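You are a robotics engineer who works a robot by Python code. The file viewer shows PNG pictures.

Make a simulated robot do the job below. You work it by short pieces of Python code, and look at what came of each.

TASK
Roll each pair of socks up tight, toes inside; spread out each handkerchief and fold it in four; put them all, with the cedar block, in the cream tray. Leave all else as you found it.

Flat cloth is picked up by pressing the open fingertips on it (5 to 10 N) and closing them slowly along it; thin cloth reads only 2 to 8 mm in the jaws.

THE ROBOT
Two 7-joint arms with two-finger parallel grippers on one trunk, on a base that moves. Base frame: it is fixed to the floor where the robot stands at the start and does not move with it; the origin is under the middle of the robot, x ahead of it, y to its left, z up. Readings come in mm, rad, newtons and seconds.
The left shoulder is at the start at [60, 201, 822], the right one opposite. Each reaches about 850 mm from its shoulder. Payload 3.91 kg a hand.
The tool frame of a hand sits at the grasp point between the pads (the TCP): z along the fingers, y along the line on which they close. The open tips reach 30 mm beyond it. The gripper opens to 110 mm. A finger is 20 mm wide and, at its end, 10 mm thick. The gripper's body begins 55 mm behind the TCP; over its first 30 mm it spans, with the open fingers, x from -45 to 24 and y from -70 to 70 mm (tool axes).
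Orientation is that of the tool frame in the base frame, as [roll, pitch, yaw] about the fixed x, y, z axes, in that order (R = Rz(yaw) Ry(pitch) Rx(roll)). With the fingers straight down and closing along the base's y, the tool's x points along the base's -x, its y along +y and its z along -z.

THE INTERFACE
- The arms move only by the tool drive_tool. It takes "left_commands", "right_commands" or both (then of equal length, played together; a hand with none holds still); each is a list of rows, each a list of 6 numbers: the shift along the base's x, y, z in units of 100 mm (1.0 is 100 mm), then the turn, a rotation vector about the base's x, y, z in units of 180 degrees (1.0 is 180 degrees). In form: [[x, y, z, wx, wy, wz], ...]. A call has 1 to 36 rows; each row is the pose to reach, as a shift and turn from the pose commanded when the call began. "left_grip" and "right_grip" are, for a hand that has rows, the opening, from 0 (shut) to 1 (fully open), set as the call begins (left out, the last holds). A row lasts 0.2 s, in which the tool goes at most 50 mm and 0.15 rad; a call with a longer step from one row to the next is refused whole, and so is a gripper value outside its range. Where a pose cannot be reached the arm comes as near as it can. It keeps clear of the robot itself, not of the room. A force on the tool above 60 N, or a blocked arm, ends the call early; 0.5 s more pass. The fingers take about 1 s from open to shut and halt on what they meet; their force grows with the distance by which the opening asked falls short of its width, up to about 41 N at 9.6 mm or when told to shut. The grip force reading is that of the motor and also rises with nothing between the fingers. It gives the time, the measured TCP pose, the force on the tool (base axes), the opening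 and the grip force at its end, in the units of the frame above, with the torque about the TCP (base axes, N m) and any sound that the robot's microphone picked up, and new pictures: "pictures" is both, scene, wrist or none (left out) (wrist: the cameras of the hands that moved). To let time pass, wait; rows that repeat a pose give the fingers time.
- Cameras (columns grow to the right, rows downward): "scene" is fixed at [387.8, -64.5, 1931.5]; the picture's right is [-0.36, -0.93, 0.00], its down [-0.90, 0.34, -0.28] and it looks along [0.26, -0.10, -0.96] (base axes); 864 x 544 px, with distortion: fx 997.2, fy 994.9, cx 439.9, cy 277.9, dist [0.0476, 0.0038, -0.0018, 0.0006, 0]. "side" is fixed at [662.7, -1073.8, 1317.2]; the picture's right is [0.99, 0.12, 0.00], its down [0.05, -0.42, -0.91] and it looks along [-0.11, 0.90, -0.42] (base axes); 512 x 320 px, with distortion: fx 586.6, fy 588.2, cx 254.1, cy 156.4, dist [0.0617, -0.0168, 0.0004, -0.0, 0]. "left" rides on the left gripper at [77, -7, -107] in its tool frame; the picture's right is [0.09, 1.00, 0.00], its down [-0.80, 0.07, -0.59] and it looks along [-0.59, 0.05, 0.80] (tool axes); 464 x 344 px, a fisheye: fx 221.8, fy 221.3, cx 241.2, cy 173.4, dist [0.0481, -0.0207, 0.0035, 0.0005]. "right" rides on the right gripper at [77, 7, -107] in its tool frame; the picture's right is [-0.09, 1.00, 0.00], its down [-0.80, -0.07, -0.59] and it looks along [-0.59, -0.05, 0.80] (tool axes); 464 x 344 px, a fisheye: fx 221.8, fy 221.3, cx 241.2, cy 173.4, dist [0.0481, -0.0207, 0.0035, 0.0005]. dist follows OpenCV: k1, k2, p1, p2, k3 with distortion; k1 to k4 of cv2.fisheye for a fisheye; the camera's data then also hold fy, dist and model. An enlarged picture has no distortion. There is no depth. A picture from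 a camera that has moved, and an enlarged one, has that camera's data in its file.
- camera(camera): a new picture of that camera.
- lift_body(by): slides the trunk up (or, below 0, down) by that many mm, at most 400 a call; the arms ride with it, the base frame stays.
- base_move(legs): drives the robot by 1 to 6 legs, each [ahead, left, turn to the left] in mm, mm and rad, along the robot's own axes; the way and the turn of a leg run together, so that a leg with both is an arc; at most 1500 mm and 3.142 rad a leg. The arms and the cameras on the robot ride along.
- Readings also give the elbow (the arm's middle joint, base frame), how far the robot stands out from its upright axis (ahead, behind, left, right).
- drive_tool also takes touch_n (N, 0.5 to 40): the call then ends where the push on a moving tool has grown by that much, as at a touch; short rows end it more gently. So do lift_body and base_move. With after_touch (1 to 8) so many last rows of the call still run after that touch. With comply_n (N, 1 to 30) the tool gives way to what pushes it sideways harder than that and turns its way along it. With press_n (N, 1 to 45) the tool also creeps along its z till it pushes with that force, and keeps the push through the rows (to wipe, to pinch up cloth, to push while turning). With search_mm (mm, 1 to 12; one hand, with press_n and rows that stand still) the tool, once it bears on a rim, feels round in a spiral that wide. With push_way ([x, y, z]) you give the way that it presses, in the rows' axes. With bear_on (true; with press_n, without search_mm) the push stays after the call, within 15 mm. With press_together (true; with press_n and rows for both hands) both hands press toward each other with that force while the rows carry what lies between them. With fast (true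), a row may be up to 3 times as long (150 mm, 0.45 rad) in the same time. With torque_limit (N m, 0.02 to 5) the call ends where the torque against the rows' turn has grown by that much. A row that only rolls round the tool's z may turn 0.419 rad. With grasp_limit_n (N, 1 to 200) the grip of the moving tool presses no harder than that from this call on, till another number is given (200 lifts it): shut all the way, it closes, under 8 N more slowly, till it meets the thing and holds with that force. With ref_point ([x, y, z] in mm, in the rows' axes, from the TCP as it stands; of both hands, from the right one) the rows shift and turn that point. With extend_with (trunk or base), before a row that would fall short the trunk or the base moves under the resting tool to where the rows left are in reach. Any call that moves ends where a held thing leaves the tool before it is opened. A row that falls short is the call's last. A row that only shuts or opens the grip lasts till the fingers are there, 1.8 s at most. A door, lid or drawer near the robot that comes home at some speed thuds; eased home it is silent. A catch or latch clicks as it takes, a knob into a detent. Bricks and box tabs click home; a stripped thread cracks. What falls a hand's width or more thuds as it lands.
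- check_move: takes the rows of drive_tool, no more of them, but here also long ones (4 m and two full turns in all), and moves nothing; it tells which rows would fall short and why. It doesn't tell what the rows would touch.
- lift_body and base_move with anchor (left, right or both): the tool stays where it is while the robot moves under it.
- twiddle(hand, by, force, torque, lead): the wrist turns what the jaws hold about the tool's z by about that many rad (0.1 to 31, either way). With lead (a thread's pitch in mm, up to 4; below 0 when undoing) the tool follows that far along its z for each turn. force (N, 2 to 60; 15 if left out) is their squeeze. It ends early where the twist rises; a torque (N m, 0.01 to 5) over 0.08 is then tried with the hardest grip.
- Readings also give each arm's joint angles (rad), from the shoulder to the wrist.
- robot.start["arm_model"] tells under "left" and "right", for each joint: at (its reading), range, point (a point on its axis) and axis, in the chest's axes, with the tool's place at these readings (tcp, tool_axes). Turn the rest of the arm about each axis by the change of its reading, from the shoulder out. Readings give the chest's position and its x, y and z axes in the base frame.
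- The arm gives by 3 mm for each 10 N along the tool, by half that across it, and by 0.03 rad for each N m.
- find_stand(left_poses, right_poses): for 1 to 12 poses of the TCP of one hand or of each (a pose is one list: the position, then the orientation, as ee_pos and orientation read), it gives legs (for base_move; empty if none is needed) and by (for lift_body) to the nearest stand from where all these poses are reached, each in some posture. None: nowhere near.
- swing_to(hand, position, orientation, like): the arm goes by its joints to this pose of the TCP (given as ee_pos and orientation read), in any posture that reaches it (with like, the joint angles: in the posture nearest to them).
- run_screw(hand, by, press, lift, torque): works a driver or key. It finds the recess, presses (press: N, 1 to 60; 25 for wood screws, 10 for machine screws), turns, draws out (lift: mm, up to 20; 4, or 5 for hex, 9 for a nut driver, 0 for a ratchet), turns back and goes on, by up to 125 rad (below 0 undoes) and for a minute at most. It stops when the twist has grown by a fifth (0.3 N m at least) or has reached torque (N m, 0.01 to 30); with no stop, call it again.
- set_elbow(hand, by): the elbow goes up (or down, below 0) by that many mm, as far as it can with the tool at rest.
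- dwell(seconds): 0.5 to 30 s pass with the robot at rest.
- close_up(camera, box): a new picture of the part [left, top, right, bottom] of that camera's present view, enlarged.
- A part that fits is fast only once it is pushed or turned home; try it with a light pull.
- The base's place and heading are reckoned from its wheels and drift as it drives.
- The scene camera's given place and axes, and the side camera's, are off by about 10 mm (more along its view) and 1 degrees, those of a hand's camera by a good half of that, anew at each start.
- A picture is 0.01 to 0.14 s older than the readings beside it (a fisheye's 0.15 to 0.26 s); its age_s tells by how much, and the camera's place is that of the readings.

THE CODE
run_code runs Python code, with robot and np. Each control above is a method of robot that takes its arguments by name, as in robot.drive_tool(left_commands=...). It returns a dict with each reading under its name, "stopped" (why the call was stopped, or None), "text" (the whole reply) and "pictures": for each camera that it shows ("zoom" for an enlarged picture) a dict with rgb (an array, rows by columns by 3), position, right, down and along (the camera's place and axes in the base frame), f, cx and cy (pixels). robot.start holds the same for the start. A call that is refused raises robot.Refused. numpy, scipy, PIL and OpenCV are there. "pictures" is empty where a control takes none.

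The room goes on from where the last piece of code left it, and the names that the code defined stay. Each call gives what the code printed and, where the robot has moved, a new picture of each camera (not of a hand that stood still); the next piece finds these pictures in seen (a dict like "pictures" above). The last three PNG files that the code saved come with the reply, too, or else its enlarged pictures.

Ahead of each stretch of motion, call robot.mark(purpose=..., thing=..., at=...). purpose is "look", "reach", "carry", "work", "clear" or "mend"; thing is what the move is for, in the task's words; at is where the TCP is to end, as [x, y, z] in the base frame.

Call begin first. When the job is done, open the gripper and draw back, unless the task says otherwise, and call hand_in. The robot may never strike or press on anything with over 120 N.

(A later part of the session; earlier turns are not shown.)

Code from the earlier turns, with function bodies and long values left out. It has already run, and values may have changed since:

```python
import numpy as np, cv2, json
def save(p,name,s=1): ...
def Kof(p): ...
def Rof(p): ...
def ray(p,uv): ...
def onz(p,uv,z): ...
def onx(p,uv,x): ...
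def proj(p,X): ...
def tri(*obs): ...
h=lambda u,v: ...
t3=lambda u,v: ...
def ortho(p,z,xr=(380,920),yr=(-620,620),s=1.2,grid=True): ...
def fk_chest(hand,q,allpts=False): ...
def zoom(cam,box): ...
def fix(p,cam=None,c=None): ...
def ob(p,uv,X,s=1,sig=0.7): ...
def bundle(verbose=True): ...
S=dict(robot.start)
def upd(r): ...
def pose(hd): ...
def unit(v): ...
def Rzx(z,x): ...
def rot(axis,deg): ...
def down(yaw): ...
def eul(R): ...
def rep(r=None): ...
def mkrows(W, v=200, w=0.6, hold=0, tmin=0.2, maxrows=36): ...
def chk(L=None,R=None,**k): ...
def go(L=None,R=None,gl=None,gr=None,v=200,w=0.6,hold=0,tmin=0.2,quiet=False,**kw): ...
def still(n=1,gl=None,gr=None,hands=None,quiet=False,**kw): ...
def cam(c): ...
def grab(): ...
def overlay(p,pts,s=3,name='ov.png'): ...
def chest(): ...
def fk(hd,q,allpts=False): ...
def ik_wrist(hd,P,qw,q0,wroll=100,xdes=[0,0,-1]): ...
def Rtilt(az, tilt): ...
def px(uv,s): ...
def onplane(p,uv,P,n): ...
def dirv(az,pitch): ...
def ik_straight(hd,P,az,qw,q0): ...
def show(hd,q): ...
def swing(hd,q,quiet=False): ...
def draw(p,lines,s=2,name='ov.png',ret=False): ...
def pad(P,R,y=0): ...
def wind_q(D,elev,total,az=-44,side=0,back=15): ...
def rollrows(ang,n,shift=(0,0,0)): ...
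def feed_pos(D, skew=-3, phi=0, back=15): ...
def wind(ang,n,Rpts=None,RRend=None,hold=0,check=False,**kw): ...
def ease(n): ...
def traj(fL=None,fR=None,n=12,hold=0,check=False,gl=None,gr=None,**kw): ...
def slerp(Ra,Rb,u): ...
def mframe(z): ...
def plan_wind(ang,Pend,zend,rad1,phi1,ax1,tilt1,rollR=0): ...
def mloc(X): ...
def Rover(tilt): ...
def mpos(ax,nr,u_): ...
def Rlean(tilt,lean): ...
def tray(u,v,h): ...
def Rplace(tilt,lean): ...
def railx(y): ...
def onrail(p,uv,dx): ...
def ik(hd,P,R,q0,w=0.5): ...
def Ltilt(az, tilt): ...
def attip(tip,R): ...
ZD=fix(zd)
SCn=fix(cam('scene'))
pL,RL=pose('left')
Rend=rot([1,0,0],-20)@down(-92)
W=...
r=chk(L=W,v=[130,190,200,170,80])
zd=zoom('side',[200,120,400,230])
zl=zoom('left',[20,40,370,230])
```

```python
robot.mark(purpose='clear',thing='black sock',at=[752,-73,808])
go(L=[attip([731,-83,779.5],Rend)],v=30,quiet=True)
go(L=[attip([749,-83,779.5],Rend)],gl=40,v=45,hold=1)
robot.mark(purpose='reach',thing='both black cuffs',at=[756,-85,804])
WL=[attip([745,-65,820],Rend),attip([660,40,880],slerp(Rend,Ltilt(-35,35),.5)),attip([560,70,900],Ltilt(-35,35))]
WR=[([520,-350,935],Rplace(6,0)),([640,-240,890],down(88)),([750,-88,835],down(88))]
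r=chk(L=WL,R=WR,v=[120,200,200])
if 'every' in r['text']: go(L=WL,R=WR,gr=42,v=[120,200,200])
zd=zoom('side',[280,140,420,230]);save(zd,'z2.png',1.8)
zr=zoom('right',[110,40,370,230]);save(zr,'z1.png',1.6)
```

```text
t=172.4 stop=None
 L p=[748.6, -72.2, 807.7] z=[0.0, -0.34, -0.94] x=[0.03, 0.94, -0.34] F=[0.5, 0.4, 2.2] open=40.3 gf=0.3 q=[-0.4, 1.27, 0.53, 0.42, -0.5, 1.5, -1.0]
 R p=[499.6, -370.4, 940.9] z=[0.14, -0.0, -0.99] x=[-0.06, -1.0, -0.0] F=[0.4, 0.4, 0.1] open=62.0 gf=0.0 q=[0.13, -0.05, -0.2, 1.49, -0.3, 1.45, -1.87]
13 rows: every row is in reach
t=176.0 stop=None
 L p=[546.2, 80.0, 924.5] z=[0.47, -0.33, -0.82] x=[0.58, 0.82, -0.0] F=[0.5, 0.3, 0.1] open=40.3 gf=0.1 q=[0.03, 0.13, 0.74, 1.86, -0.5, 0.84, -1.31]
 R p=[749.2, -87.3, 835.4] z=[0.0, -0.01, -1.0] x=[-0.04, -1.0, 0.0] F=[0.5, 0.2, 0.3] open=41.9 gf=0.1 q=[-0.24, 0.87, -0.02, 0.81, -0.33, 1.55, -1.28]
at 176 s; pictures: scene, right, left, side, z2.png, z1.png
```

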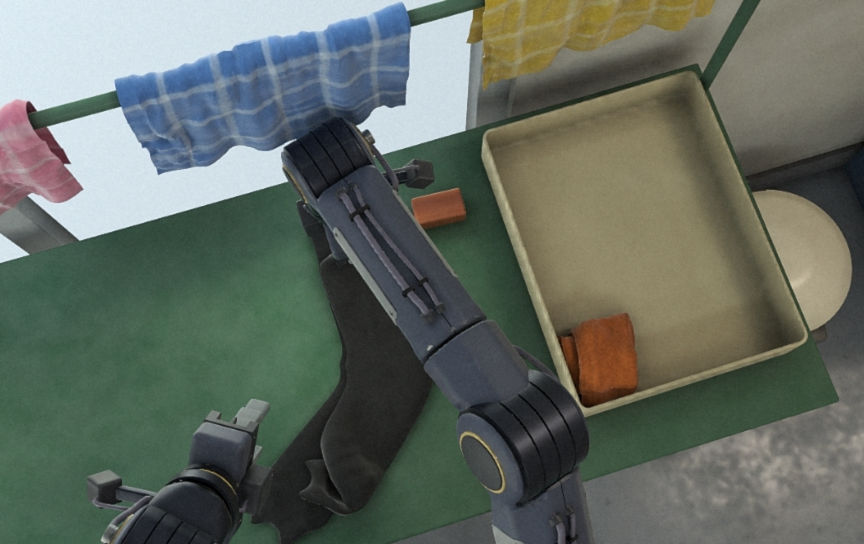

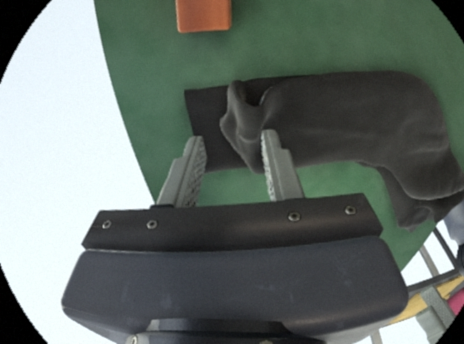

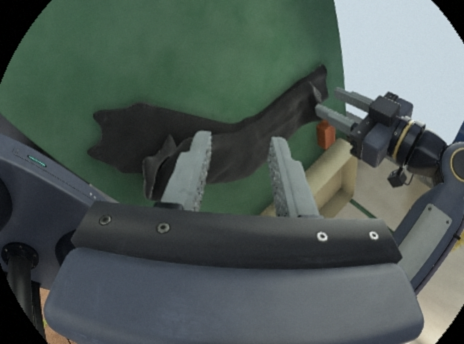

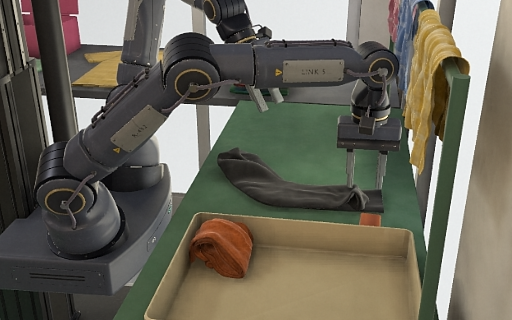

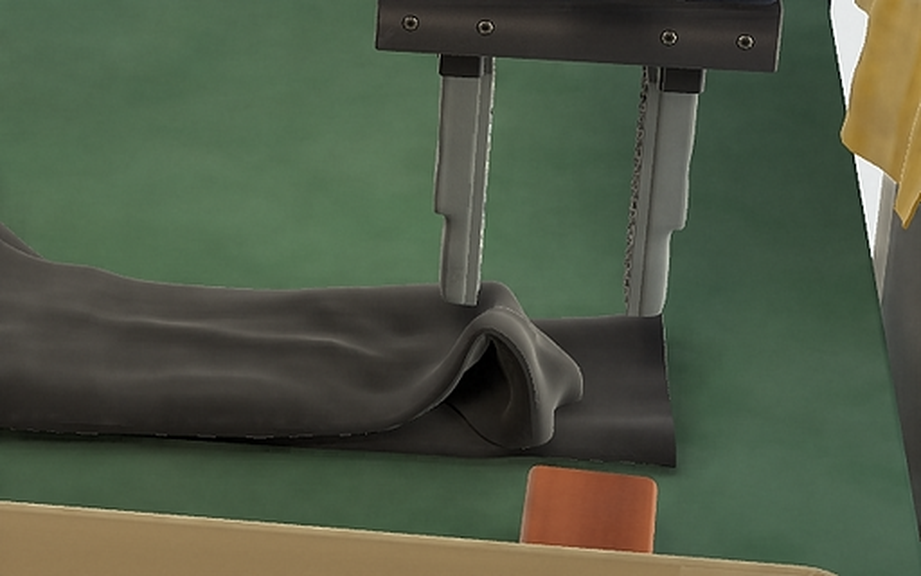

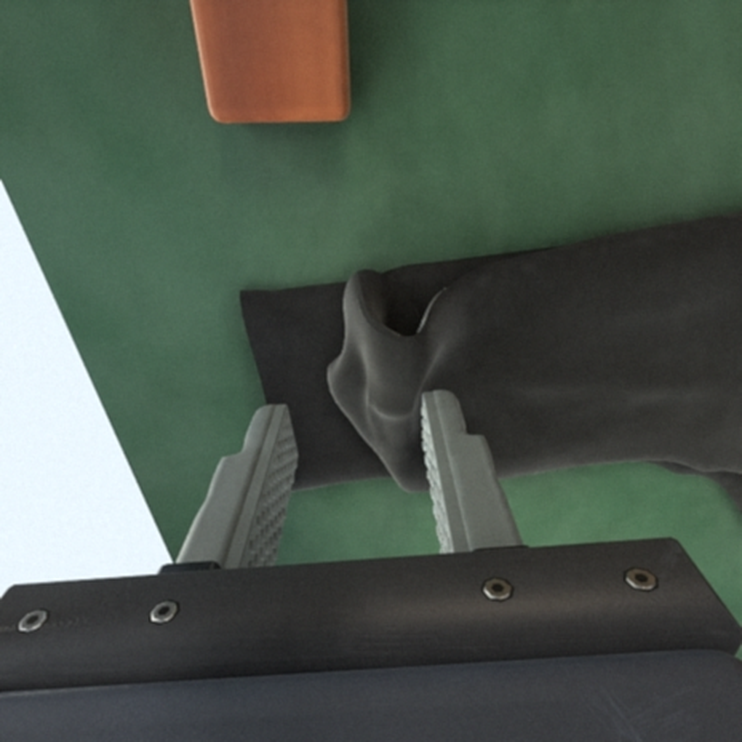

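```python
go(R=[([751,-86,811],down(88))],gr=50,v=60,quiet=True)
go(R=[([751,-86,806],down(88))],v=30,hold=5,press_n=8)
still(4,gr=0,press_n=8,grasp_limit_n=14)
zd=zoom('side',[280,140,420,230]);save(zd,'z2.png',1.8)
```

```text
t=178.8 stop=None
 L p=[546.1, 80.0, 924.4] z=[0.47, -0.33, -0.82] x=[0.58, 0.82, -0.0] F=[0.6, 0.3, 0.0] open=40.3 gf=0.1 q=[0.03, 0.13, 0.74, 1.86, -0.5, 0.84, -1.31]
 R p=[751.2, -86.1, 805.2] z=[-0.0, -0.0, -1.0] x=[-0.03, -1.0, 0.0] F=[1.2, -0.3, 8.2] open=49.8 gf=0.1 q=[-0.22, 0.89, -0.02, 0.86, -0.33, 1.48, -1.28]
t=183.0 stop=None
 L p=[546.1, 80.2, 924.5] z=[0.47, -0.33, -0.82] x=[0.58, 0.82, -0.0] F=[0.6, 0.3, -0.1] open=40.3 gf=0.0 q=[0.03, 0.13, 0.74, 1.86, -0.5, 0.84, -1.31]
 R p=[750.2, -86.0, 805.3] z=[-0.0, 0.0, -1.0] x=[-0.03, -1.0, -0.0] F=[-1.4, 1.3, 8.3] open=4.6 gf=14.0 q=[-0.22, 0.88, -0.02, 0.87, -0.33, 1.47, -1.28]
at 183 s; pictures: scene, right, side, z2.png
```

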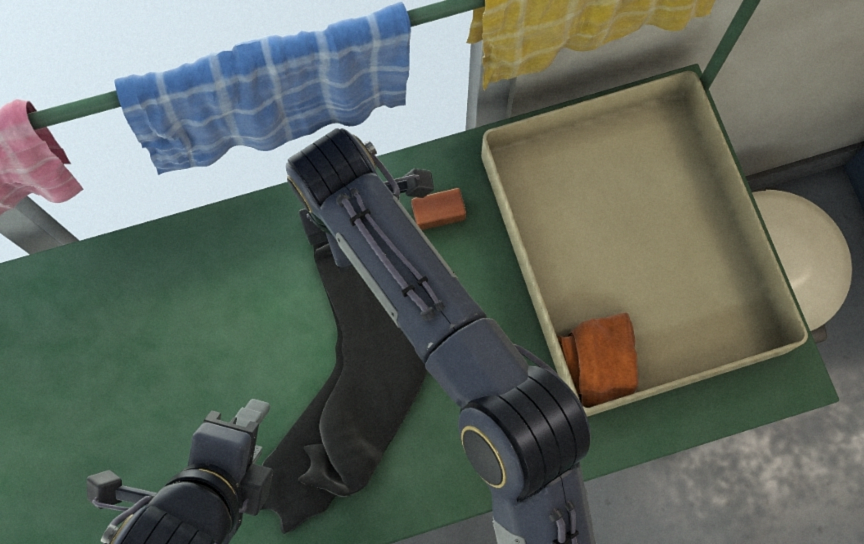

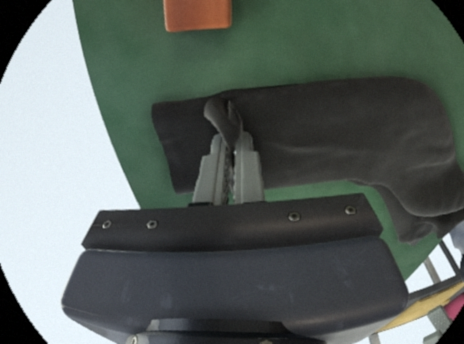

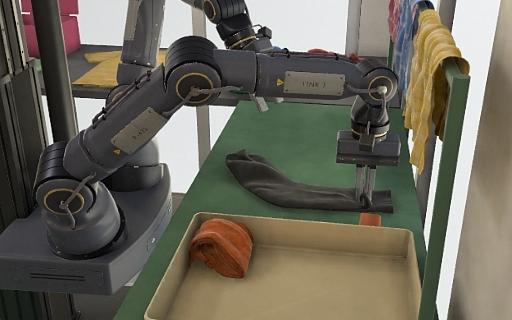

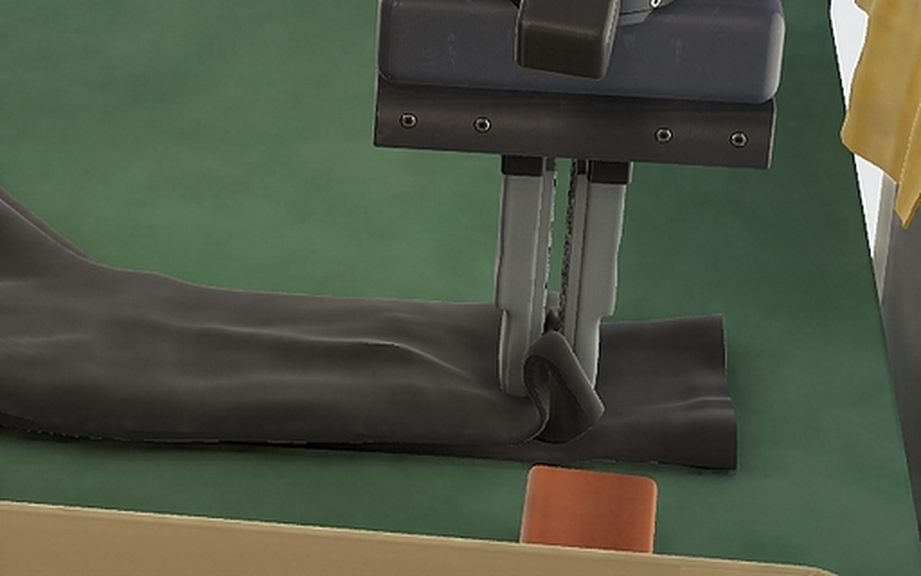

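```python
robot.mark(purpose='mend',thing='both black cuffs',at=[753,-86,804])
def Rt(deg): return rot([0,1,0],deg)@down(88)   # outer (+x) finger lower
go(R=[([752,-86,807.5],Rt(1.5))],gr=50,v=20,hold=1,quiet=True); T0=np.array(S['right_ft_torque']);print(T0,S['right_ft_force'])
go(R=[([754,-86,804.5],Rt(3.0))],v=20,hold=4,press_n=9); print(S['right_ft_torque'])
zd=zoom('side',[280,140,420,230]);save(zd,'z2.png',1.8)
```

```text
[-0.06  0.09 -0.01] [1.1, 0.4, 2.5]
t=186.4 stop=None
 L p=[546.1, 80.0, 924.4] z=[0.47, -0.33, -0.82] x=[0.58, 0.82, -0.0] F=[0.4, 0.4, 0.1] open=40.3 gf=0.0 q=[0.03, 0.13, 0.74, 1.86, -0.5, 0.84, -1.31]
 R p=[753.9, -86.4, 804.4] z=[-0.05, 0.0, -1.0] x=[-0.04, -1.0, -0.0] F=[-0.5, -1.4, 8.8] open=49.8 gf=0.0 q=[-0.22, 0.93, -0.02, 0.78, -0.32, 1.55, -1.3]
[-0.12, 0.08, 0.0]
at 186 s; pictures: scene, right, side, z2.png
```

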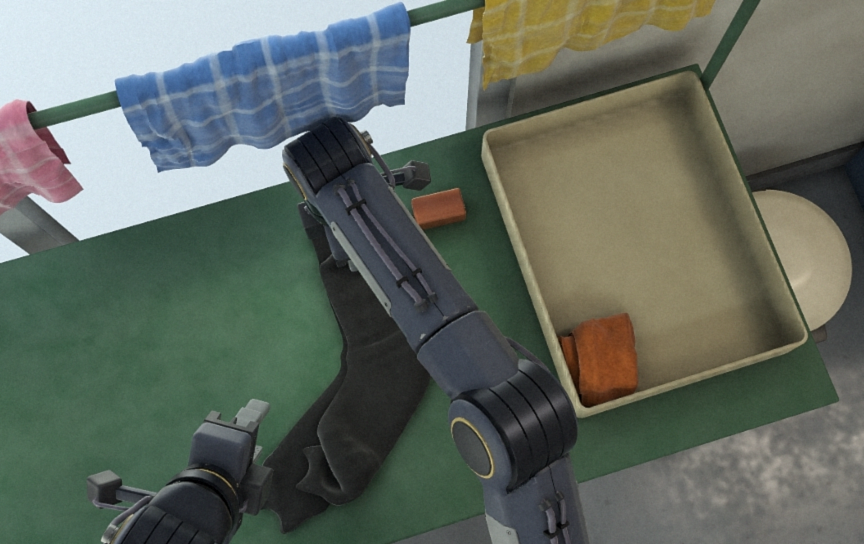

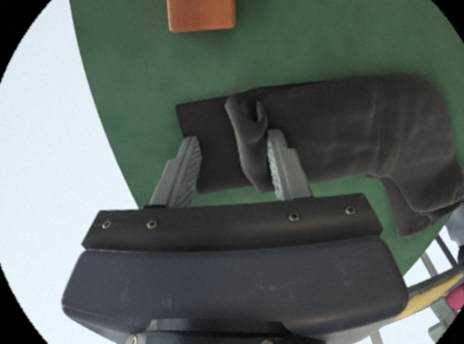

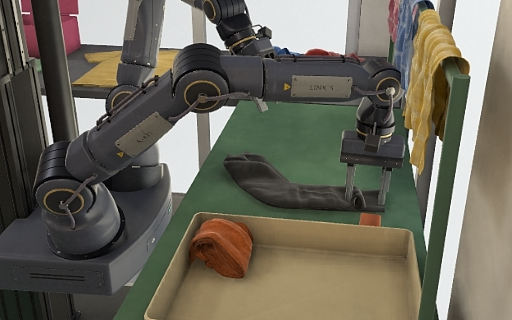

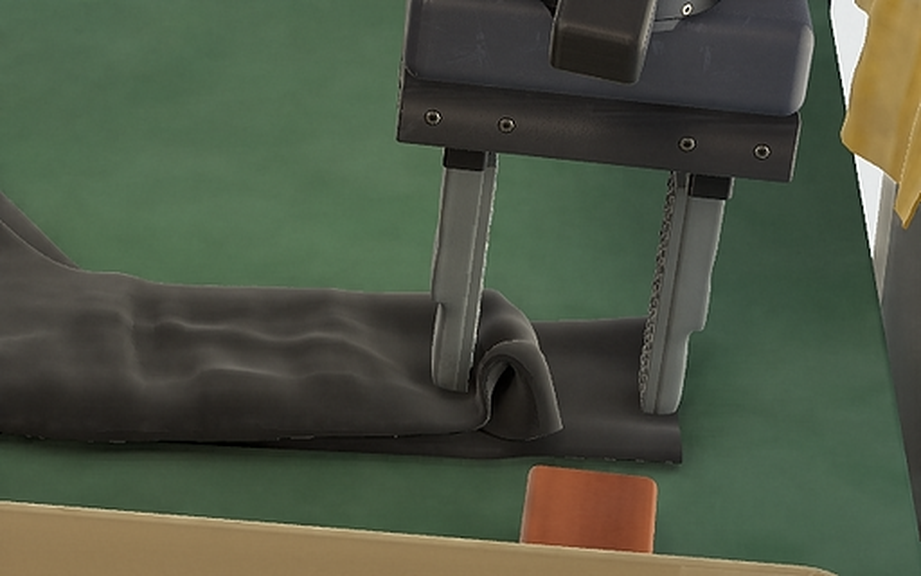

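```python
for op,tl,xx in((36,4.2,750),(22,5.8,748)):
    go(R=[attip([xx,-86,774.2],Rt(tl))],gr=op,v=20,hold=1,press_n=9,grasp_limit_n=200,quiet=True); print(S['right_ft_torque'],S['right_ft_force'],S['right_opening'])
zd=zoom('side',[280,140,420,230]);save(zd,'z2.png',1.8)
```

```text
[-0.03, -0.08, -0.01] [1.7, -0.9, 8.4] 35.6
[0.0, -0.05, -0.01] [3.1, 0.4, 9.1] 22.1
at 188 s; pictures: scene, right, side, z2.png
```

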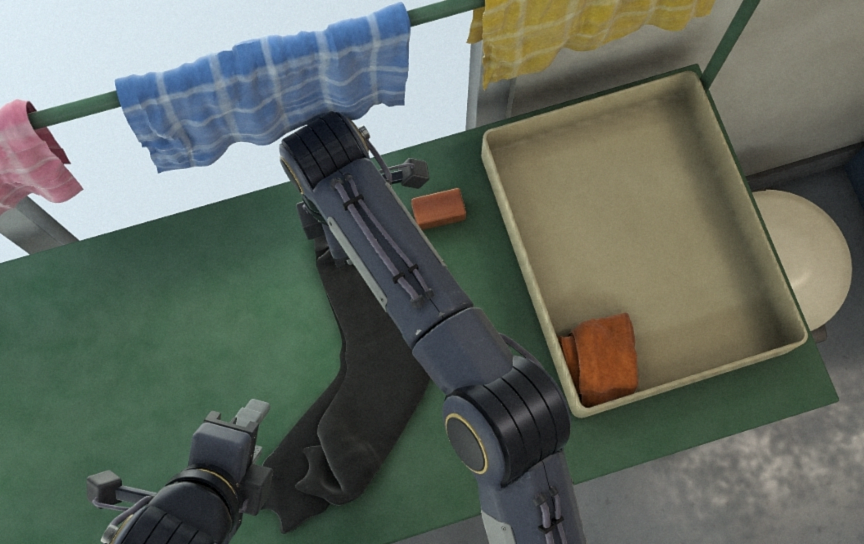

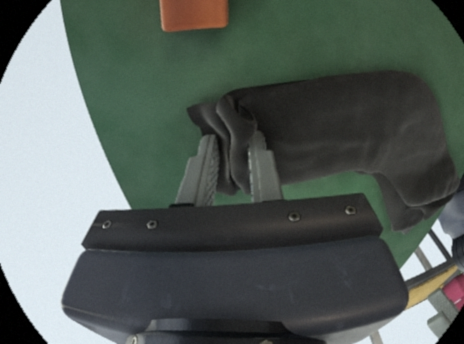

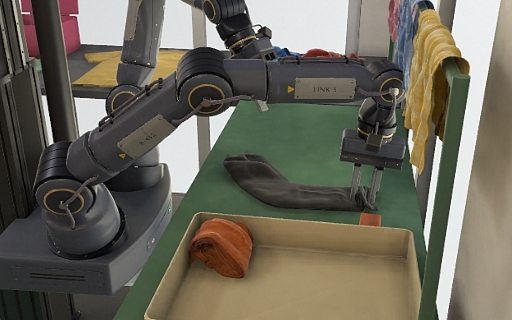

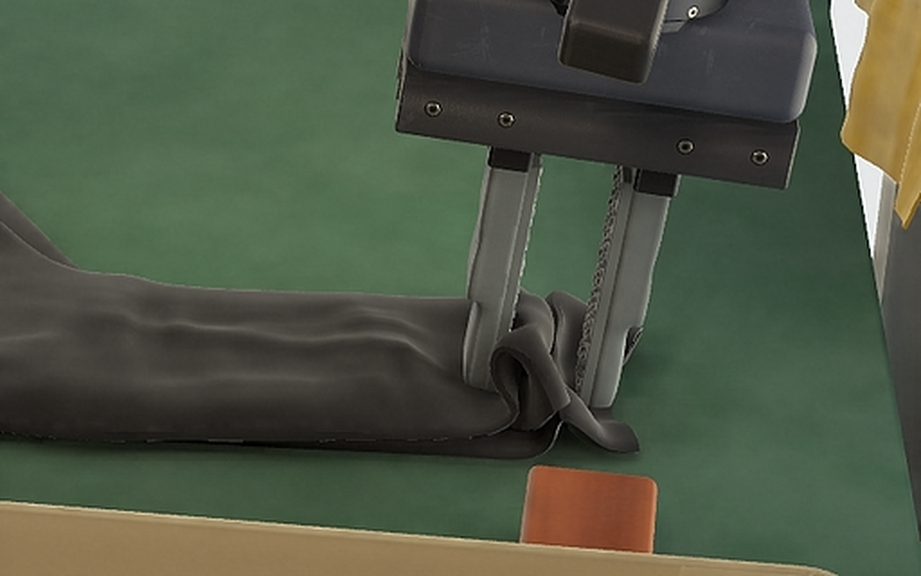

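```python
go(R=[attip([747,-86,774.5],Rt(5.8))],gr=3,v=20,hold=2,press_n=7)
WR=[attip([715,-90,820],Rtilt(0,8)),attip([610,-110,960],Rtilt(15,30)),attip([570,-135,1090],Rtilt(32,52)),attip([640,-193,1190],Rtilt(45,68))]
Rb=Rzx(dirv(-40,-45),[0.75,-0.3,0.6]);pL,RL=pose('left')
WL=[([525,80,935],slerp(RL,Rb,.2)),([490,65,950],slerp(RL,Rb,.5)),([470,35,955],slerp(RL,Rb,.8)),([465,-15,945],Rb)]
r=chk(L=WL,R=WR,v=[140,210,210,150])
if 'every' in r['text'] and S['right_opening']>5.8:
    robot.mark(purpose='carry',thing='black socks, lifted by the cuffs',at=WR[-1][0].tolist())
    go(L=WL,R=WR,gl=95,v=[140,210,210,150])
zd=zoom('side',[200,0,400,190]);save(zd,'z2.png',2)
zs=zoom('scene',[340,150,580,420]);save(zs,'z1.png',1.2)
```

```text
t=189.3 stop=None
 L p=[546.1, 80.1, 924.5] z=[0.47, -0.33, -0.82] x=[0.58, 0.82, -0.0] F=[0.7, 0.5, 0.0] open=40.3 gf=0.0 q=[0.03, 0.13, 0.74, 1.86, -0.5, 0.84, -1.31]
 R p=[749.8, -85.4, 804.8] z=[-0.11, 0.0, -0.99] x=[-0.03, -1.0, 0.0] F=[-0.5, 1.1, 6.6] open=7.3 gf=21.2 q=[-0.21, 0.97, -0.01, 0.7, -0.3, 1.65, -1.31]
17 rows: every row is in reach
t=193.2 stop=None
 L p=[465.4, -16.1, 944.9] z=[0.54, -0.45, -0.71] x=[0.69, -0.24, 0.68] F=[0.6, 0.7, 0.2] open=95.4 gf=0.0 q=[-0.19, 0.13, 0.9, 1.97, -0.77, 0.76, -2.14]
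 R p=[620.2, -214.8, 1197.6] z=[0.66, 0.65, -0.37] x=[0.71, -0.71, 0.0] F=[-0.1, -0.8, -1.3] open=6.9 gf=20.2 q=[-0.29, 0.08, -0.47, 0.97, 0.67, 1.37, -2.55]
at 194 s; pictures: scene, right, left, side, z2.png, z1.png
```

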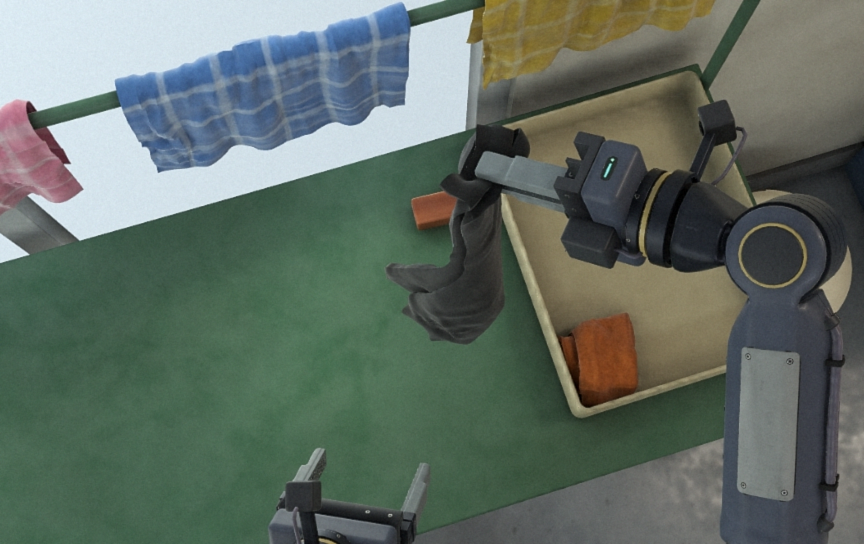

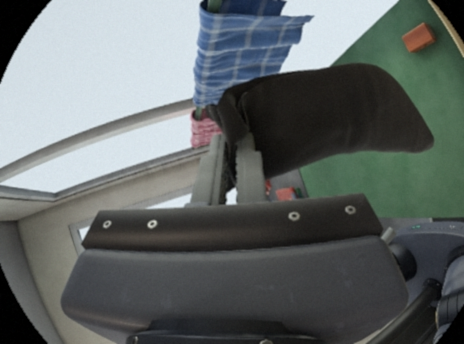

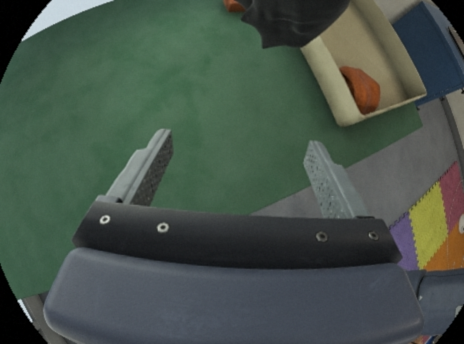

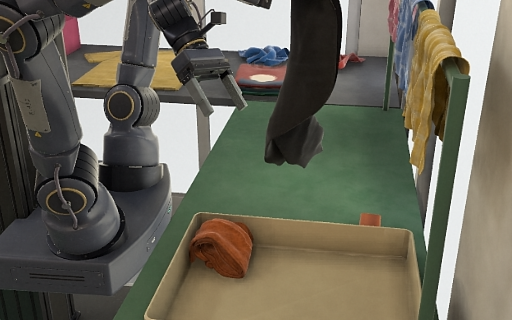

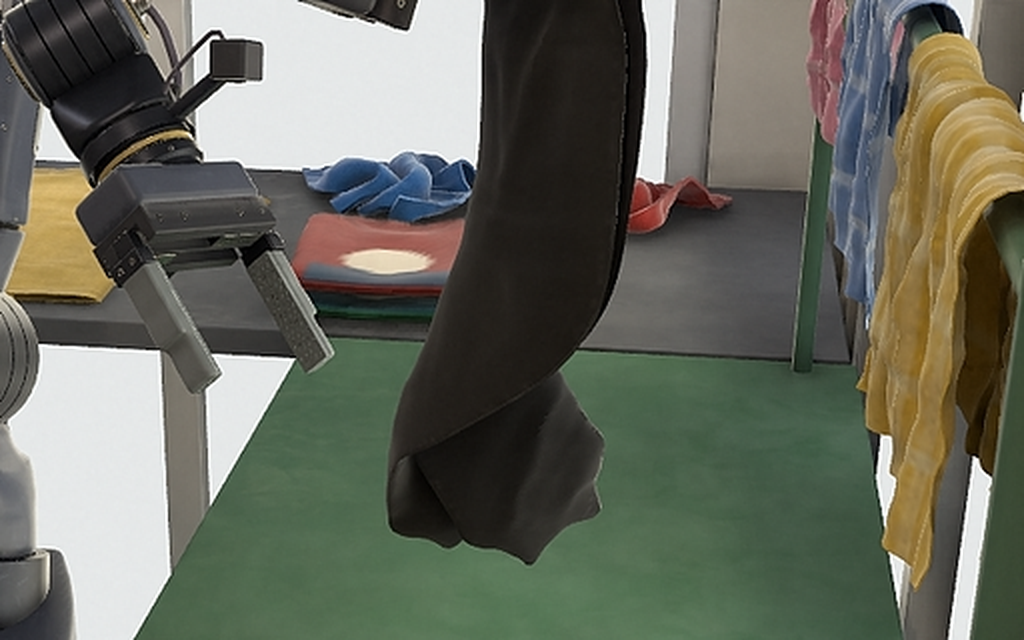

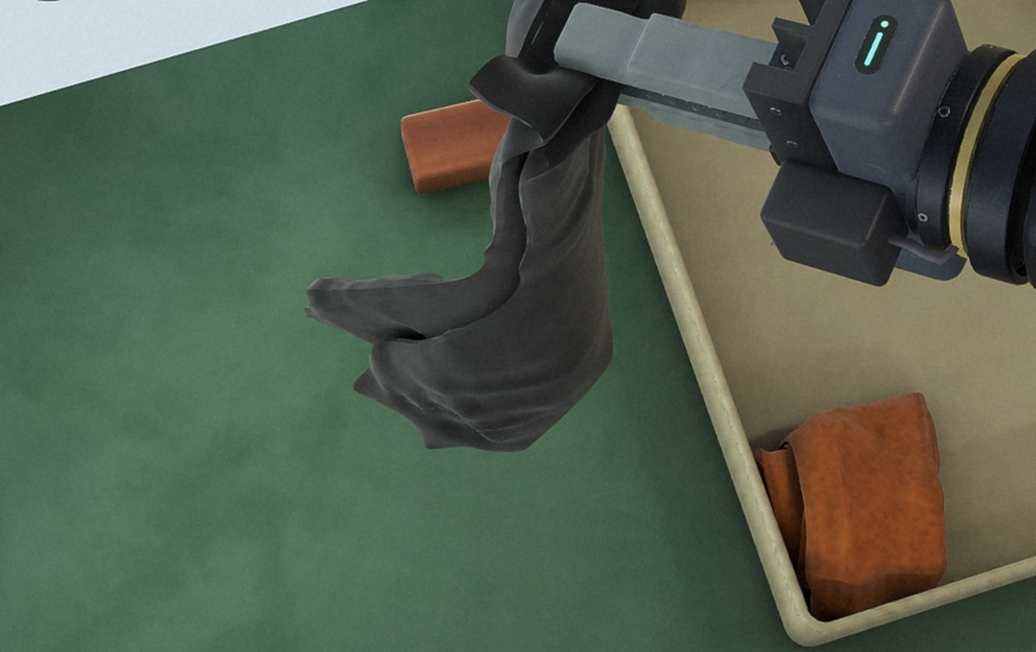

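```python
def bright(p,g=0.55): return (255*(np.asarray(p['rgb'])/255.)**g).astype(np.uint8)
zd=zoom('side',[245,95,345,180]);save(bright(zd),'z2.png',2)
zs=zoom('scene',[370,235,530,360]);save(bright(zs),'z1.png',1.2)
zl=zoom('left',[200,0,360,90]);save(bright(zl),'z3.png',2)
```

```text
at 195 s; pictures: z2.png, z1.png, z3.png
```

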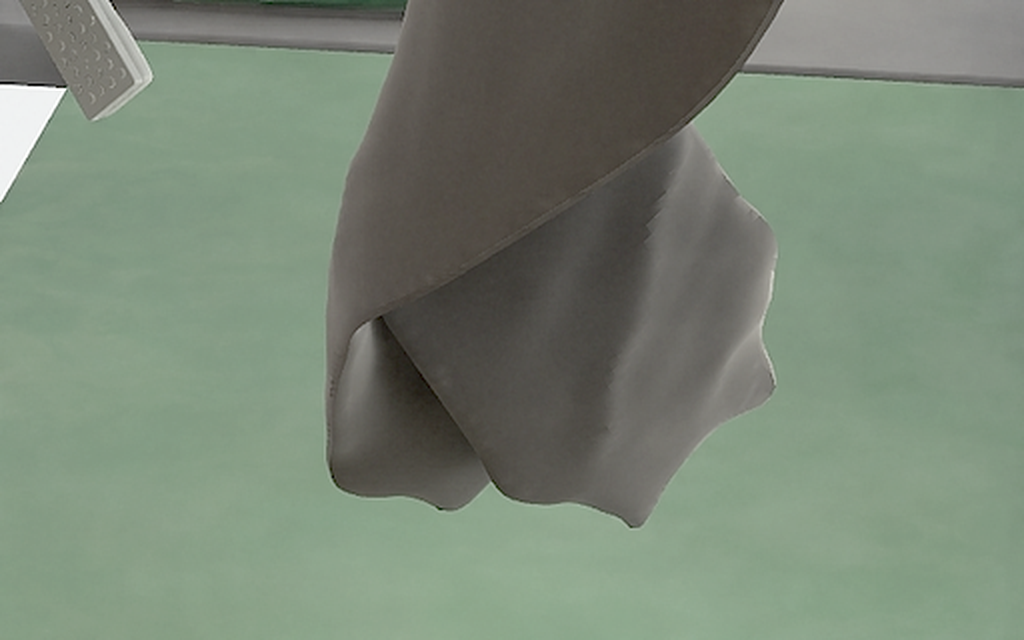

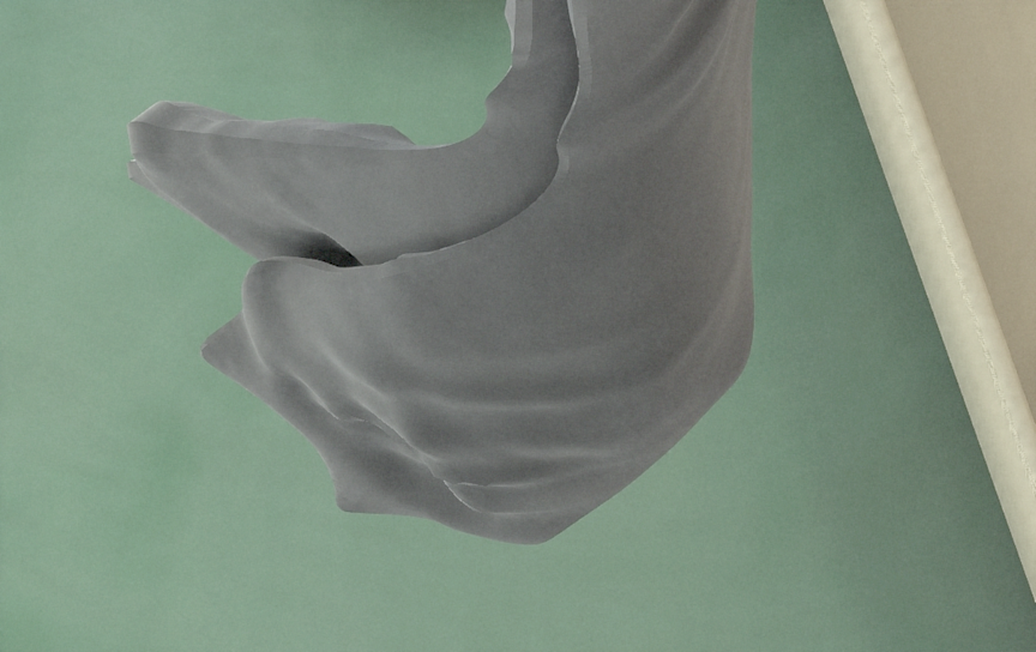

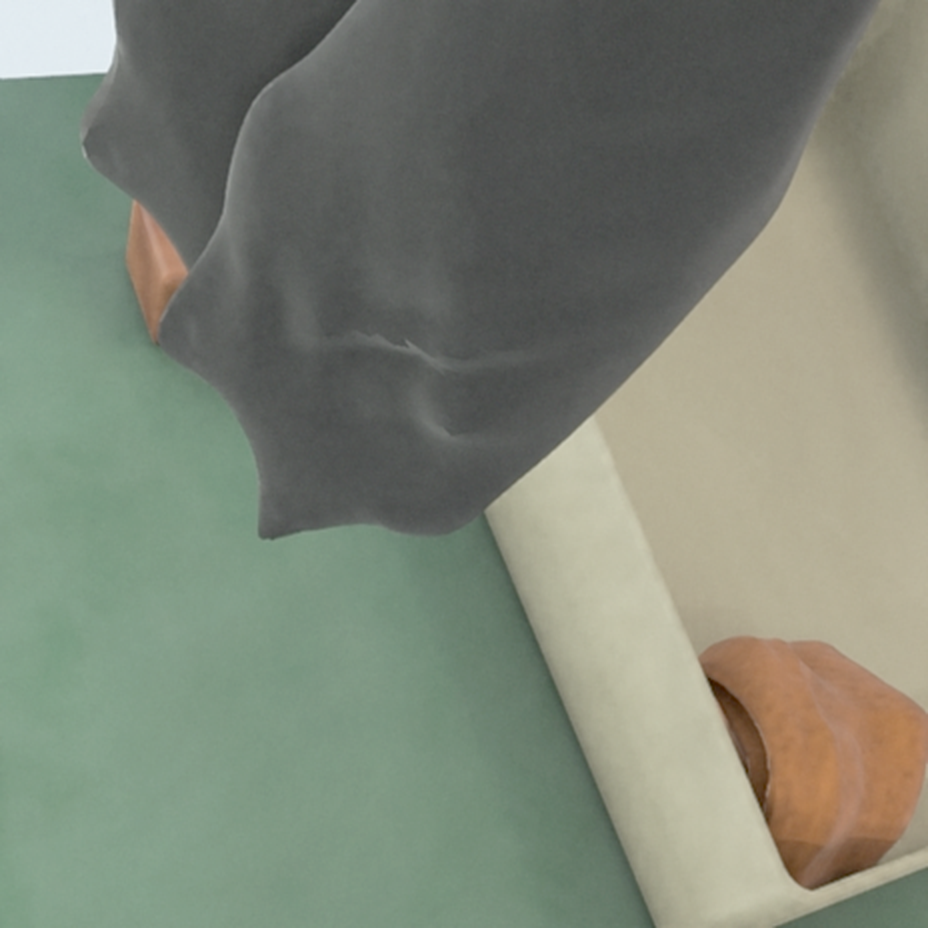

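```python
ZS,ZD,ZL=fix(zs),fix(zd),fix(zl)
s_=lambda u:(ZS,px(u,1.2));d_=lambda u:(ZD,px(u,2));l_=lambda u:(ZL,px(u,2))
print('near a',tri(s_((203,352)),l_((162,340))))
print('near b',tri(s_((343,510)),l_((263,537)),d_((445,509))))
print('near outer shoulder',tri(s_((540,542)),l_((455,530)),d_((335,482))))
print('near inner shoulder',tri(s_((253,265)),l_((258,97))))
print('near outer edge up',tri(s_((748,370)),l_((778,208))))
print('far a',tri(s_((130,172)),l_((84,145)),d_((773,385))))
print('far inner shoulder',tri(s_((132,125)),d_((774,238))))
for zz in(860,870,880): print('far b',onz(ZD,[px((638,526),2),px((505,495),2)],zz).round(0).tolist())
```

```text
near a (array([ 639.3, -101.9,  884.4]), [1.2, 1.2])
near b (array([ 604.8, -119.3,  860.2]), [1.5, 1.4, 0.9])
near outer shoulder (array([ 580.3, -153.3,  882.1]), [1.5, 1.2, 1.2])
near inner shoulder (array([ 642.5, -115.4,  925.7]), [0.8, 0.8])
near outer edge up (array([ 585.5, -196.6,  943.7]), [0.2, 0.2])
far a (array([ 681.8, -101.2,  888.2]), [2.0, 1.7, 1.8])
far inner shoulder (array([ 680.4, -101.7,  926.4]), [1.8, 1.8])
far b [[653.0, -125.0, 860.0], [619.0, -111.0, 860.0]]
far b [[653.0, -146.0, 870.0], [621.0, -132.0, 870.0]]
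far b [[653.0, -167.0, 880.0], [622.0, -153.0, 880.0]]
at 195 s; pictures: none, as the robot has not moved
```

```python
zd=zoom('side',[235,0,375,140]);zs=zoom('scene',[400,130,560,330])
hz=dirv(-44,0);C0=np.array([640,-193,0.])
lines=[[C0+[0,0,z]-60*hz,C0+[0,0,z],C0+[0,0,z]+60*hz] for z in(1100,1050,1000,950)]+[[C0+[0,0,1190],C0+[0,0,950]]]
zd['rgb']=bright(zd);zs['rgb']=bright(zs)
draw(zd,lines,2,'z2.png');draw(zs,lines,1.3,'z1.png')
```

```text
at 195 s; pictures: z2.png, z1.png
```

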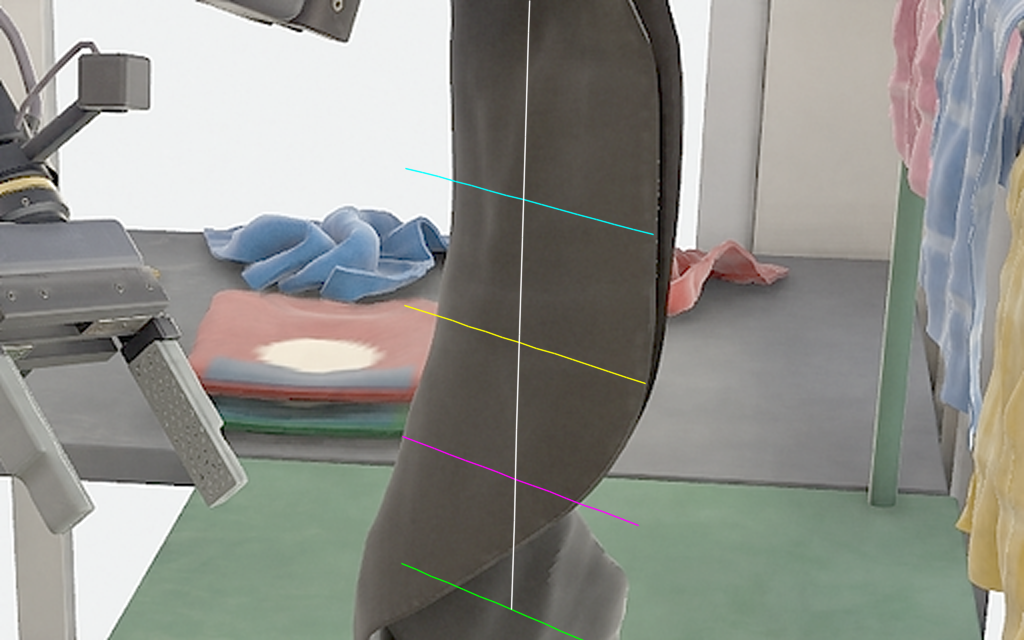

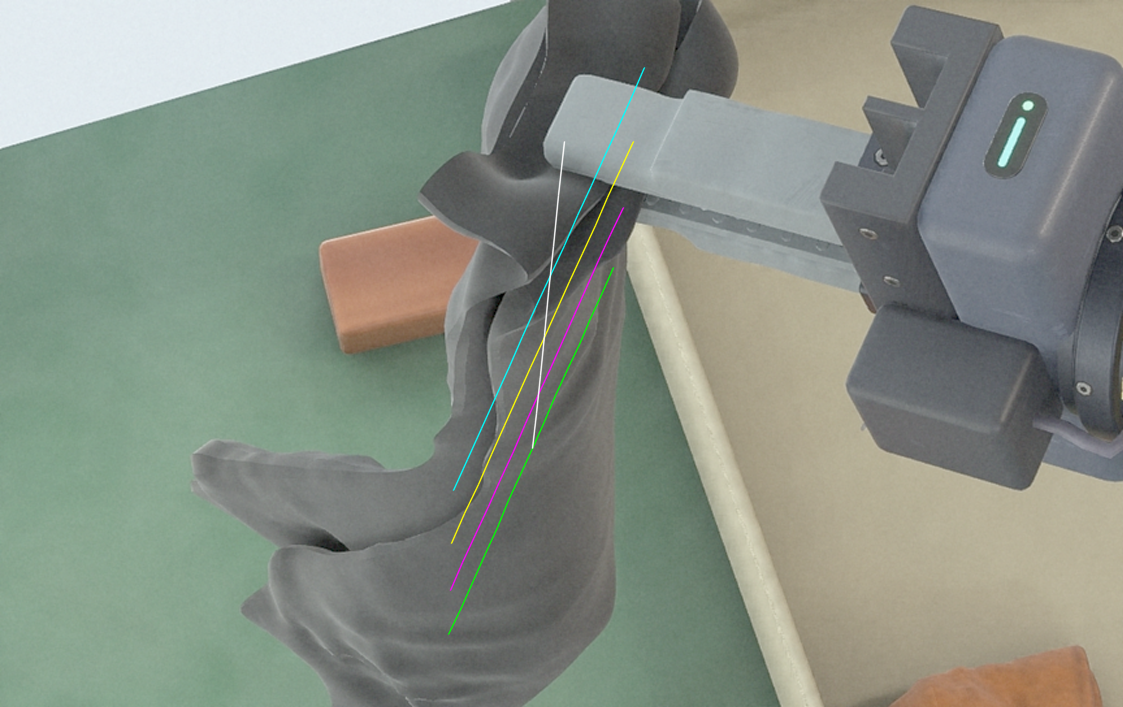

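```python
qw=[-2.68,0,-2.98]
q1_=ik_straight('left',C0-110*hz+[0,0,1062],-44,qw,[-1.3,.5,-.6,1.7]);show('left',q1_)
q2_=ik_straight('left',C0+3*hz+[0,0,1045],-44,qw,q1_);show('left',q2_)
q0=np.array(S['left_joint angles'])
for u in np.linspace(0,1,5): show('left',q0+(q1_-q0)*u)
robot.mark(purpose='reach',thing='toes of the black socks',at=[582,-137,900])
swing('left',q1_,quiet=True);swing('left',q2_)
zd=zoom('side',[215,10,385,180]);save(bright(zd),'z2.png',2)
```

```text
[-1.55, 0.41, -0.78, 1.71, -2.68, 0.0, -2.98] [ 561. -117. 1062.] az -44 pitch -11 x [-0.5  -0.29 -0.82] elbow [ 196.  236. 1159.]
[-1.18, 0.69, -0.45, 1.36, -2.68, 0.0, -2.98] [ 642. -195. 1045.] az -44 pitch -10 x [-0.49 -0.3  -0.82] elbow [ 276.  159. 1134.]
[-0.19, 0.13, 0.9, 1.97, -0.77, 0.76, -2.14] [464. -16. 946.] az -40 pitch -45 x [ 0.69 -0.24  0.68] elbow [ 237.  363. 1139.]
[-0.53, 0.2, 0.48, 1.9, -1.25, 0.57, -2.35] [536. -38. 987.] az -34 pitch -28 x [ 0.17 -0.53  0.83] elbow [ 251.  338. 1144.]
[-0.87, 0.27, 0.06, 1.84, -1.72, 0.38, -2.56] [ 569.  -72. 1022.] az -36 pitch -15 x [-0.39 -0.77  0.51] elbow [ 251.  303. 1151.]
[-1.21, 0.34, -0.36, 1.78, -2.2, 0.19, -2.77] [ 571. -105. 1045.] az -42 pitch -9 x [-0.68 -0.71 -0.18] elbow [ 233.  266. 1157.]
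[-1.55, 0.41, -0.78, 1.71, -2.68, 0.0, -2.98] [ 561. -117. 1062.] az -44 pitch -11 x [-0.5  -0.29 -0.82] elbow [ 196.  236. 1159.]
t=200.0 stop=None
 L p=[643.4, -195.8, 1043.9] z=[0.71, -0.68, -0.17] x=[-0.49, -0.3, -0.82] F=[0.5, 0.2, 0.1] open=95.4 gf=0.1 q=[-1.18, 0.69, -0.46, 1.36, -2.64, 0.0, -3.02]
 R p=[619.8, -214.9, 1197.6] z=[0.66, 0.65, -0.37] x=[0.71, -0.71, 0.0] F=[-0.4, -0.7, -1.2] open=6.9 gf=20.1 q=[-0.3, 0.07, -0.47, 0.97, 0.67, 1.36, -2.55]
at 200 s; pictures: scene, left, side, z2.png
```

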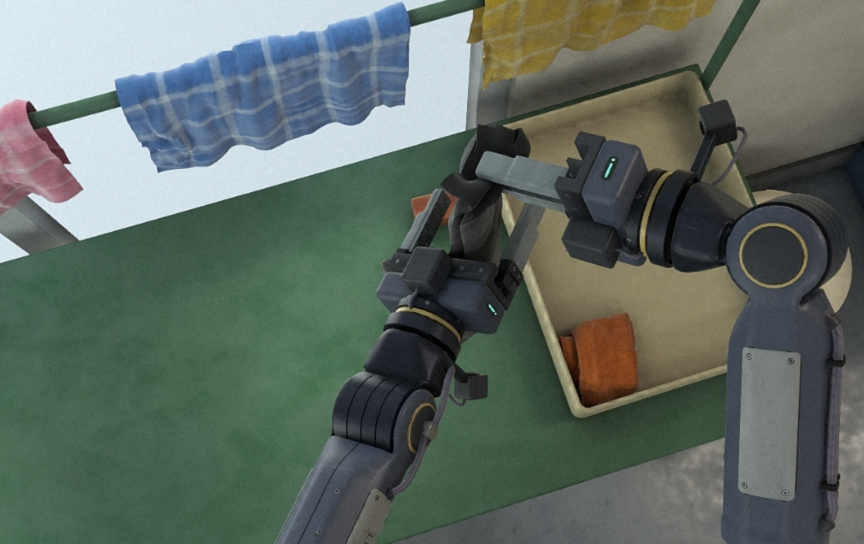

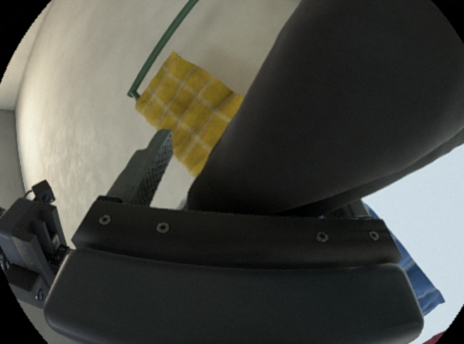

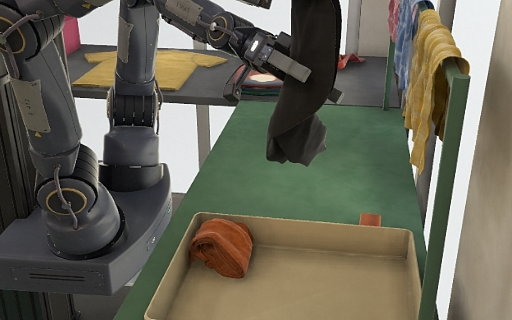

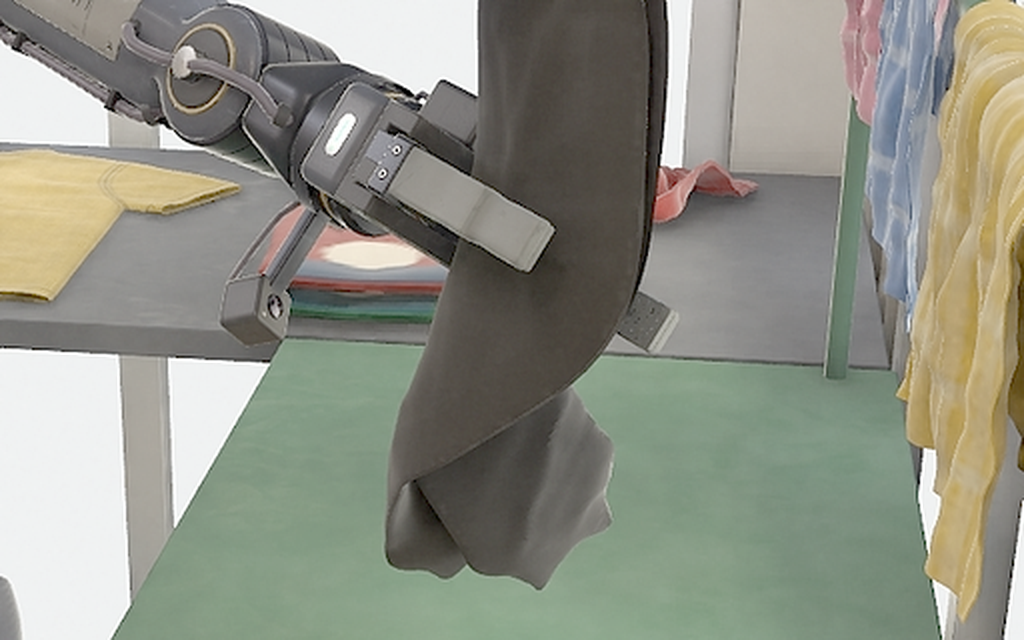

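```python
qw=[-2.66,0,-2.98]
q3_=ik_straight('left',C0-28*hz+[0,0,988],-44,qw,q2_);show('left',q3_)
q4_=ik_straight('left',C0-78*hz+[0,0,922],-44,qw,q3_);show('left',q4_)
off=pose('left')[0]-fk('left',S['left_joint angles'])[0]
W=[(fk('left',q)[0]+off,fk('left',q)[1]) for q in(q3_,q4_)]
r=chk(L=W,v=70)
if 'every' in r['text']:
    still(1,gl=27,quiet=True)
    go(L=W,v=70)
zd=zoom('side',[215,40,385,195]);save(bright(zd),'z2.png',2)
zs=zoom('scene',[360,210,560,400]);save(bright(zs),'z1.png',1.1)
zl=zoom('left',[130,0,360,220]);save(bright(zl),'z3.png',1.4)
```

```text
[-1.21, 0.65, -0.48, 1.53, -2.66, 0.0, -2.98] [ 620. -174.  988.] az -44 pitch -17 x [-0.57 -0.24 -0.79] elbow [ 264.  170. 1140.]
[-1.27, 0.59, -0.52, 1.75, -2.66, 0.0, -2.98] [ 584. -139.  922.] az -44 pitch -26 x [-0.65 -0.16 -0.74] elbow [ 249.  184. 1147.]
12 rows: every row is in reach
t=208.2 stop=None
 L p=[584.7, -138.8, 921.5] z=[0.65, -0.63, -0.43] x=[-0.65, -0.16, -0.74] F=[0.7, 0.3, 0.2] open=26.4 gf=0.0 q=[-1.26, 0.58, -0.51, 1.76, -2.64, 0.0, -3.01]
 R p=[620.0, -215.1, 1197.4] z=[0.66, 0.65, -0.37] x=[0.71, -0.71, 0.0] F=[-0.1, -0.9, -1.0] open=6.9 gf=20.2 q=[-0.3, 0.07, -0.47, 0.97, 0.67, 1.36, -2.55]
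at 208 s; pictures: scene, left, side, z2.png, z1.png, z3.png
```

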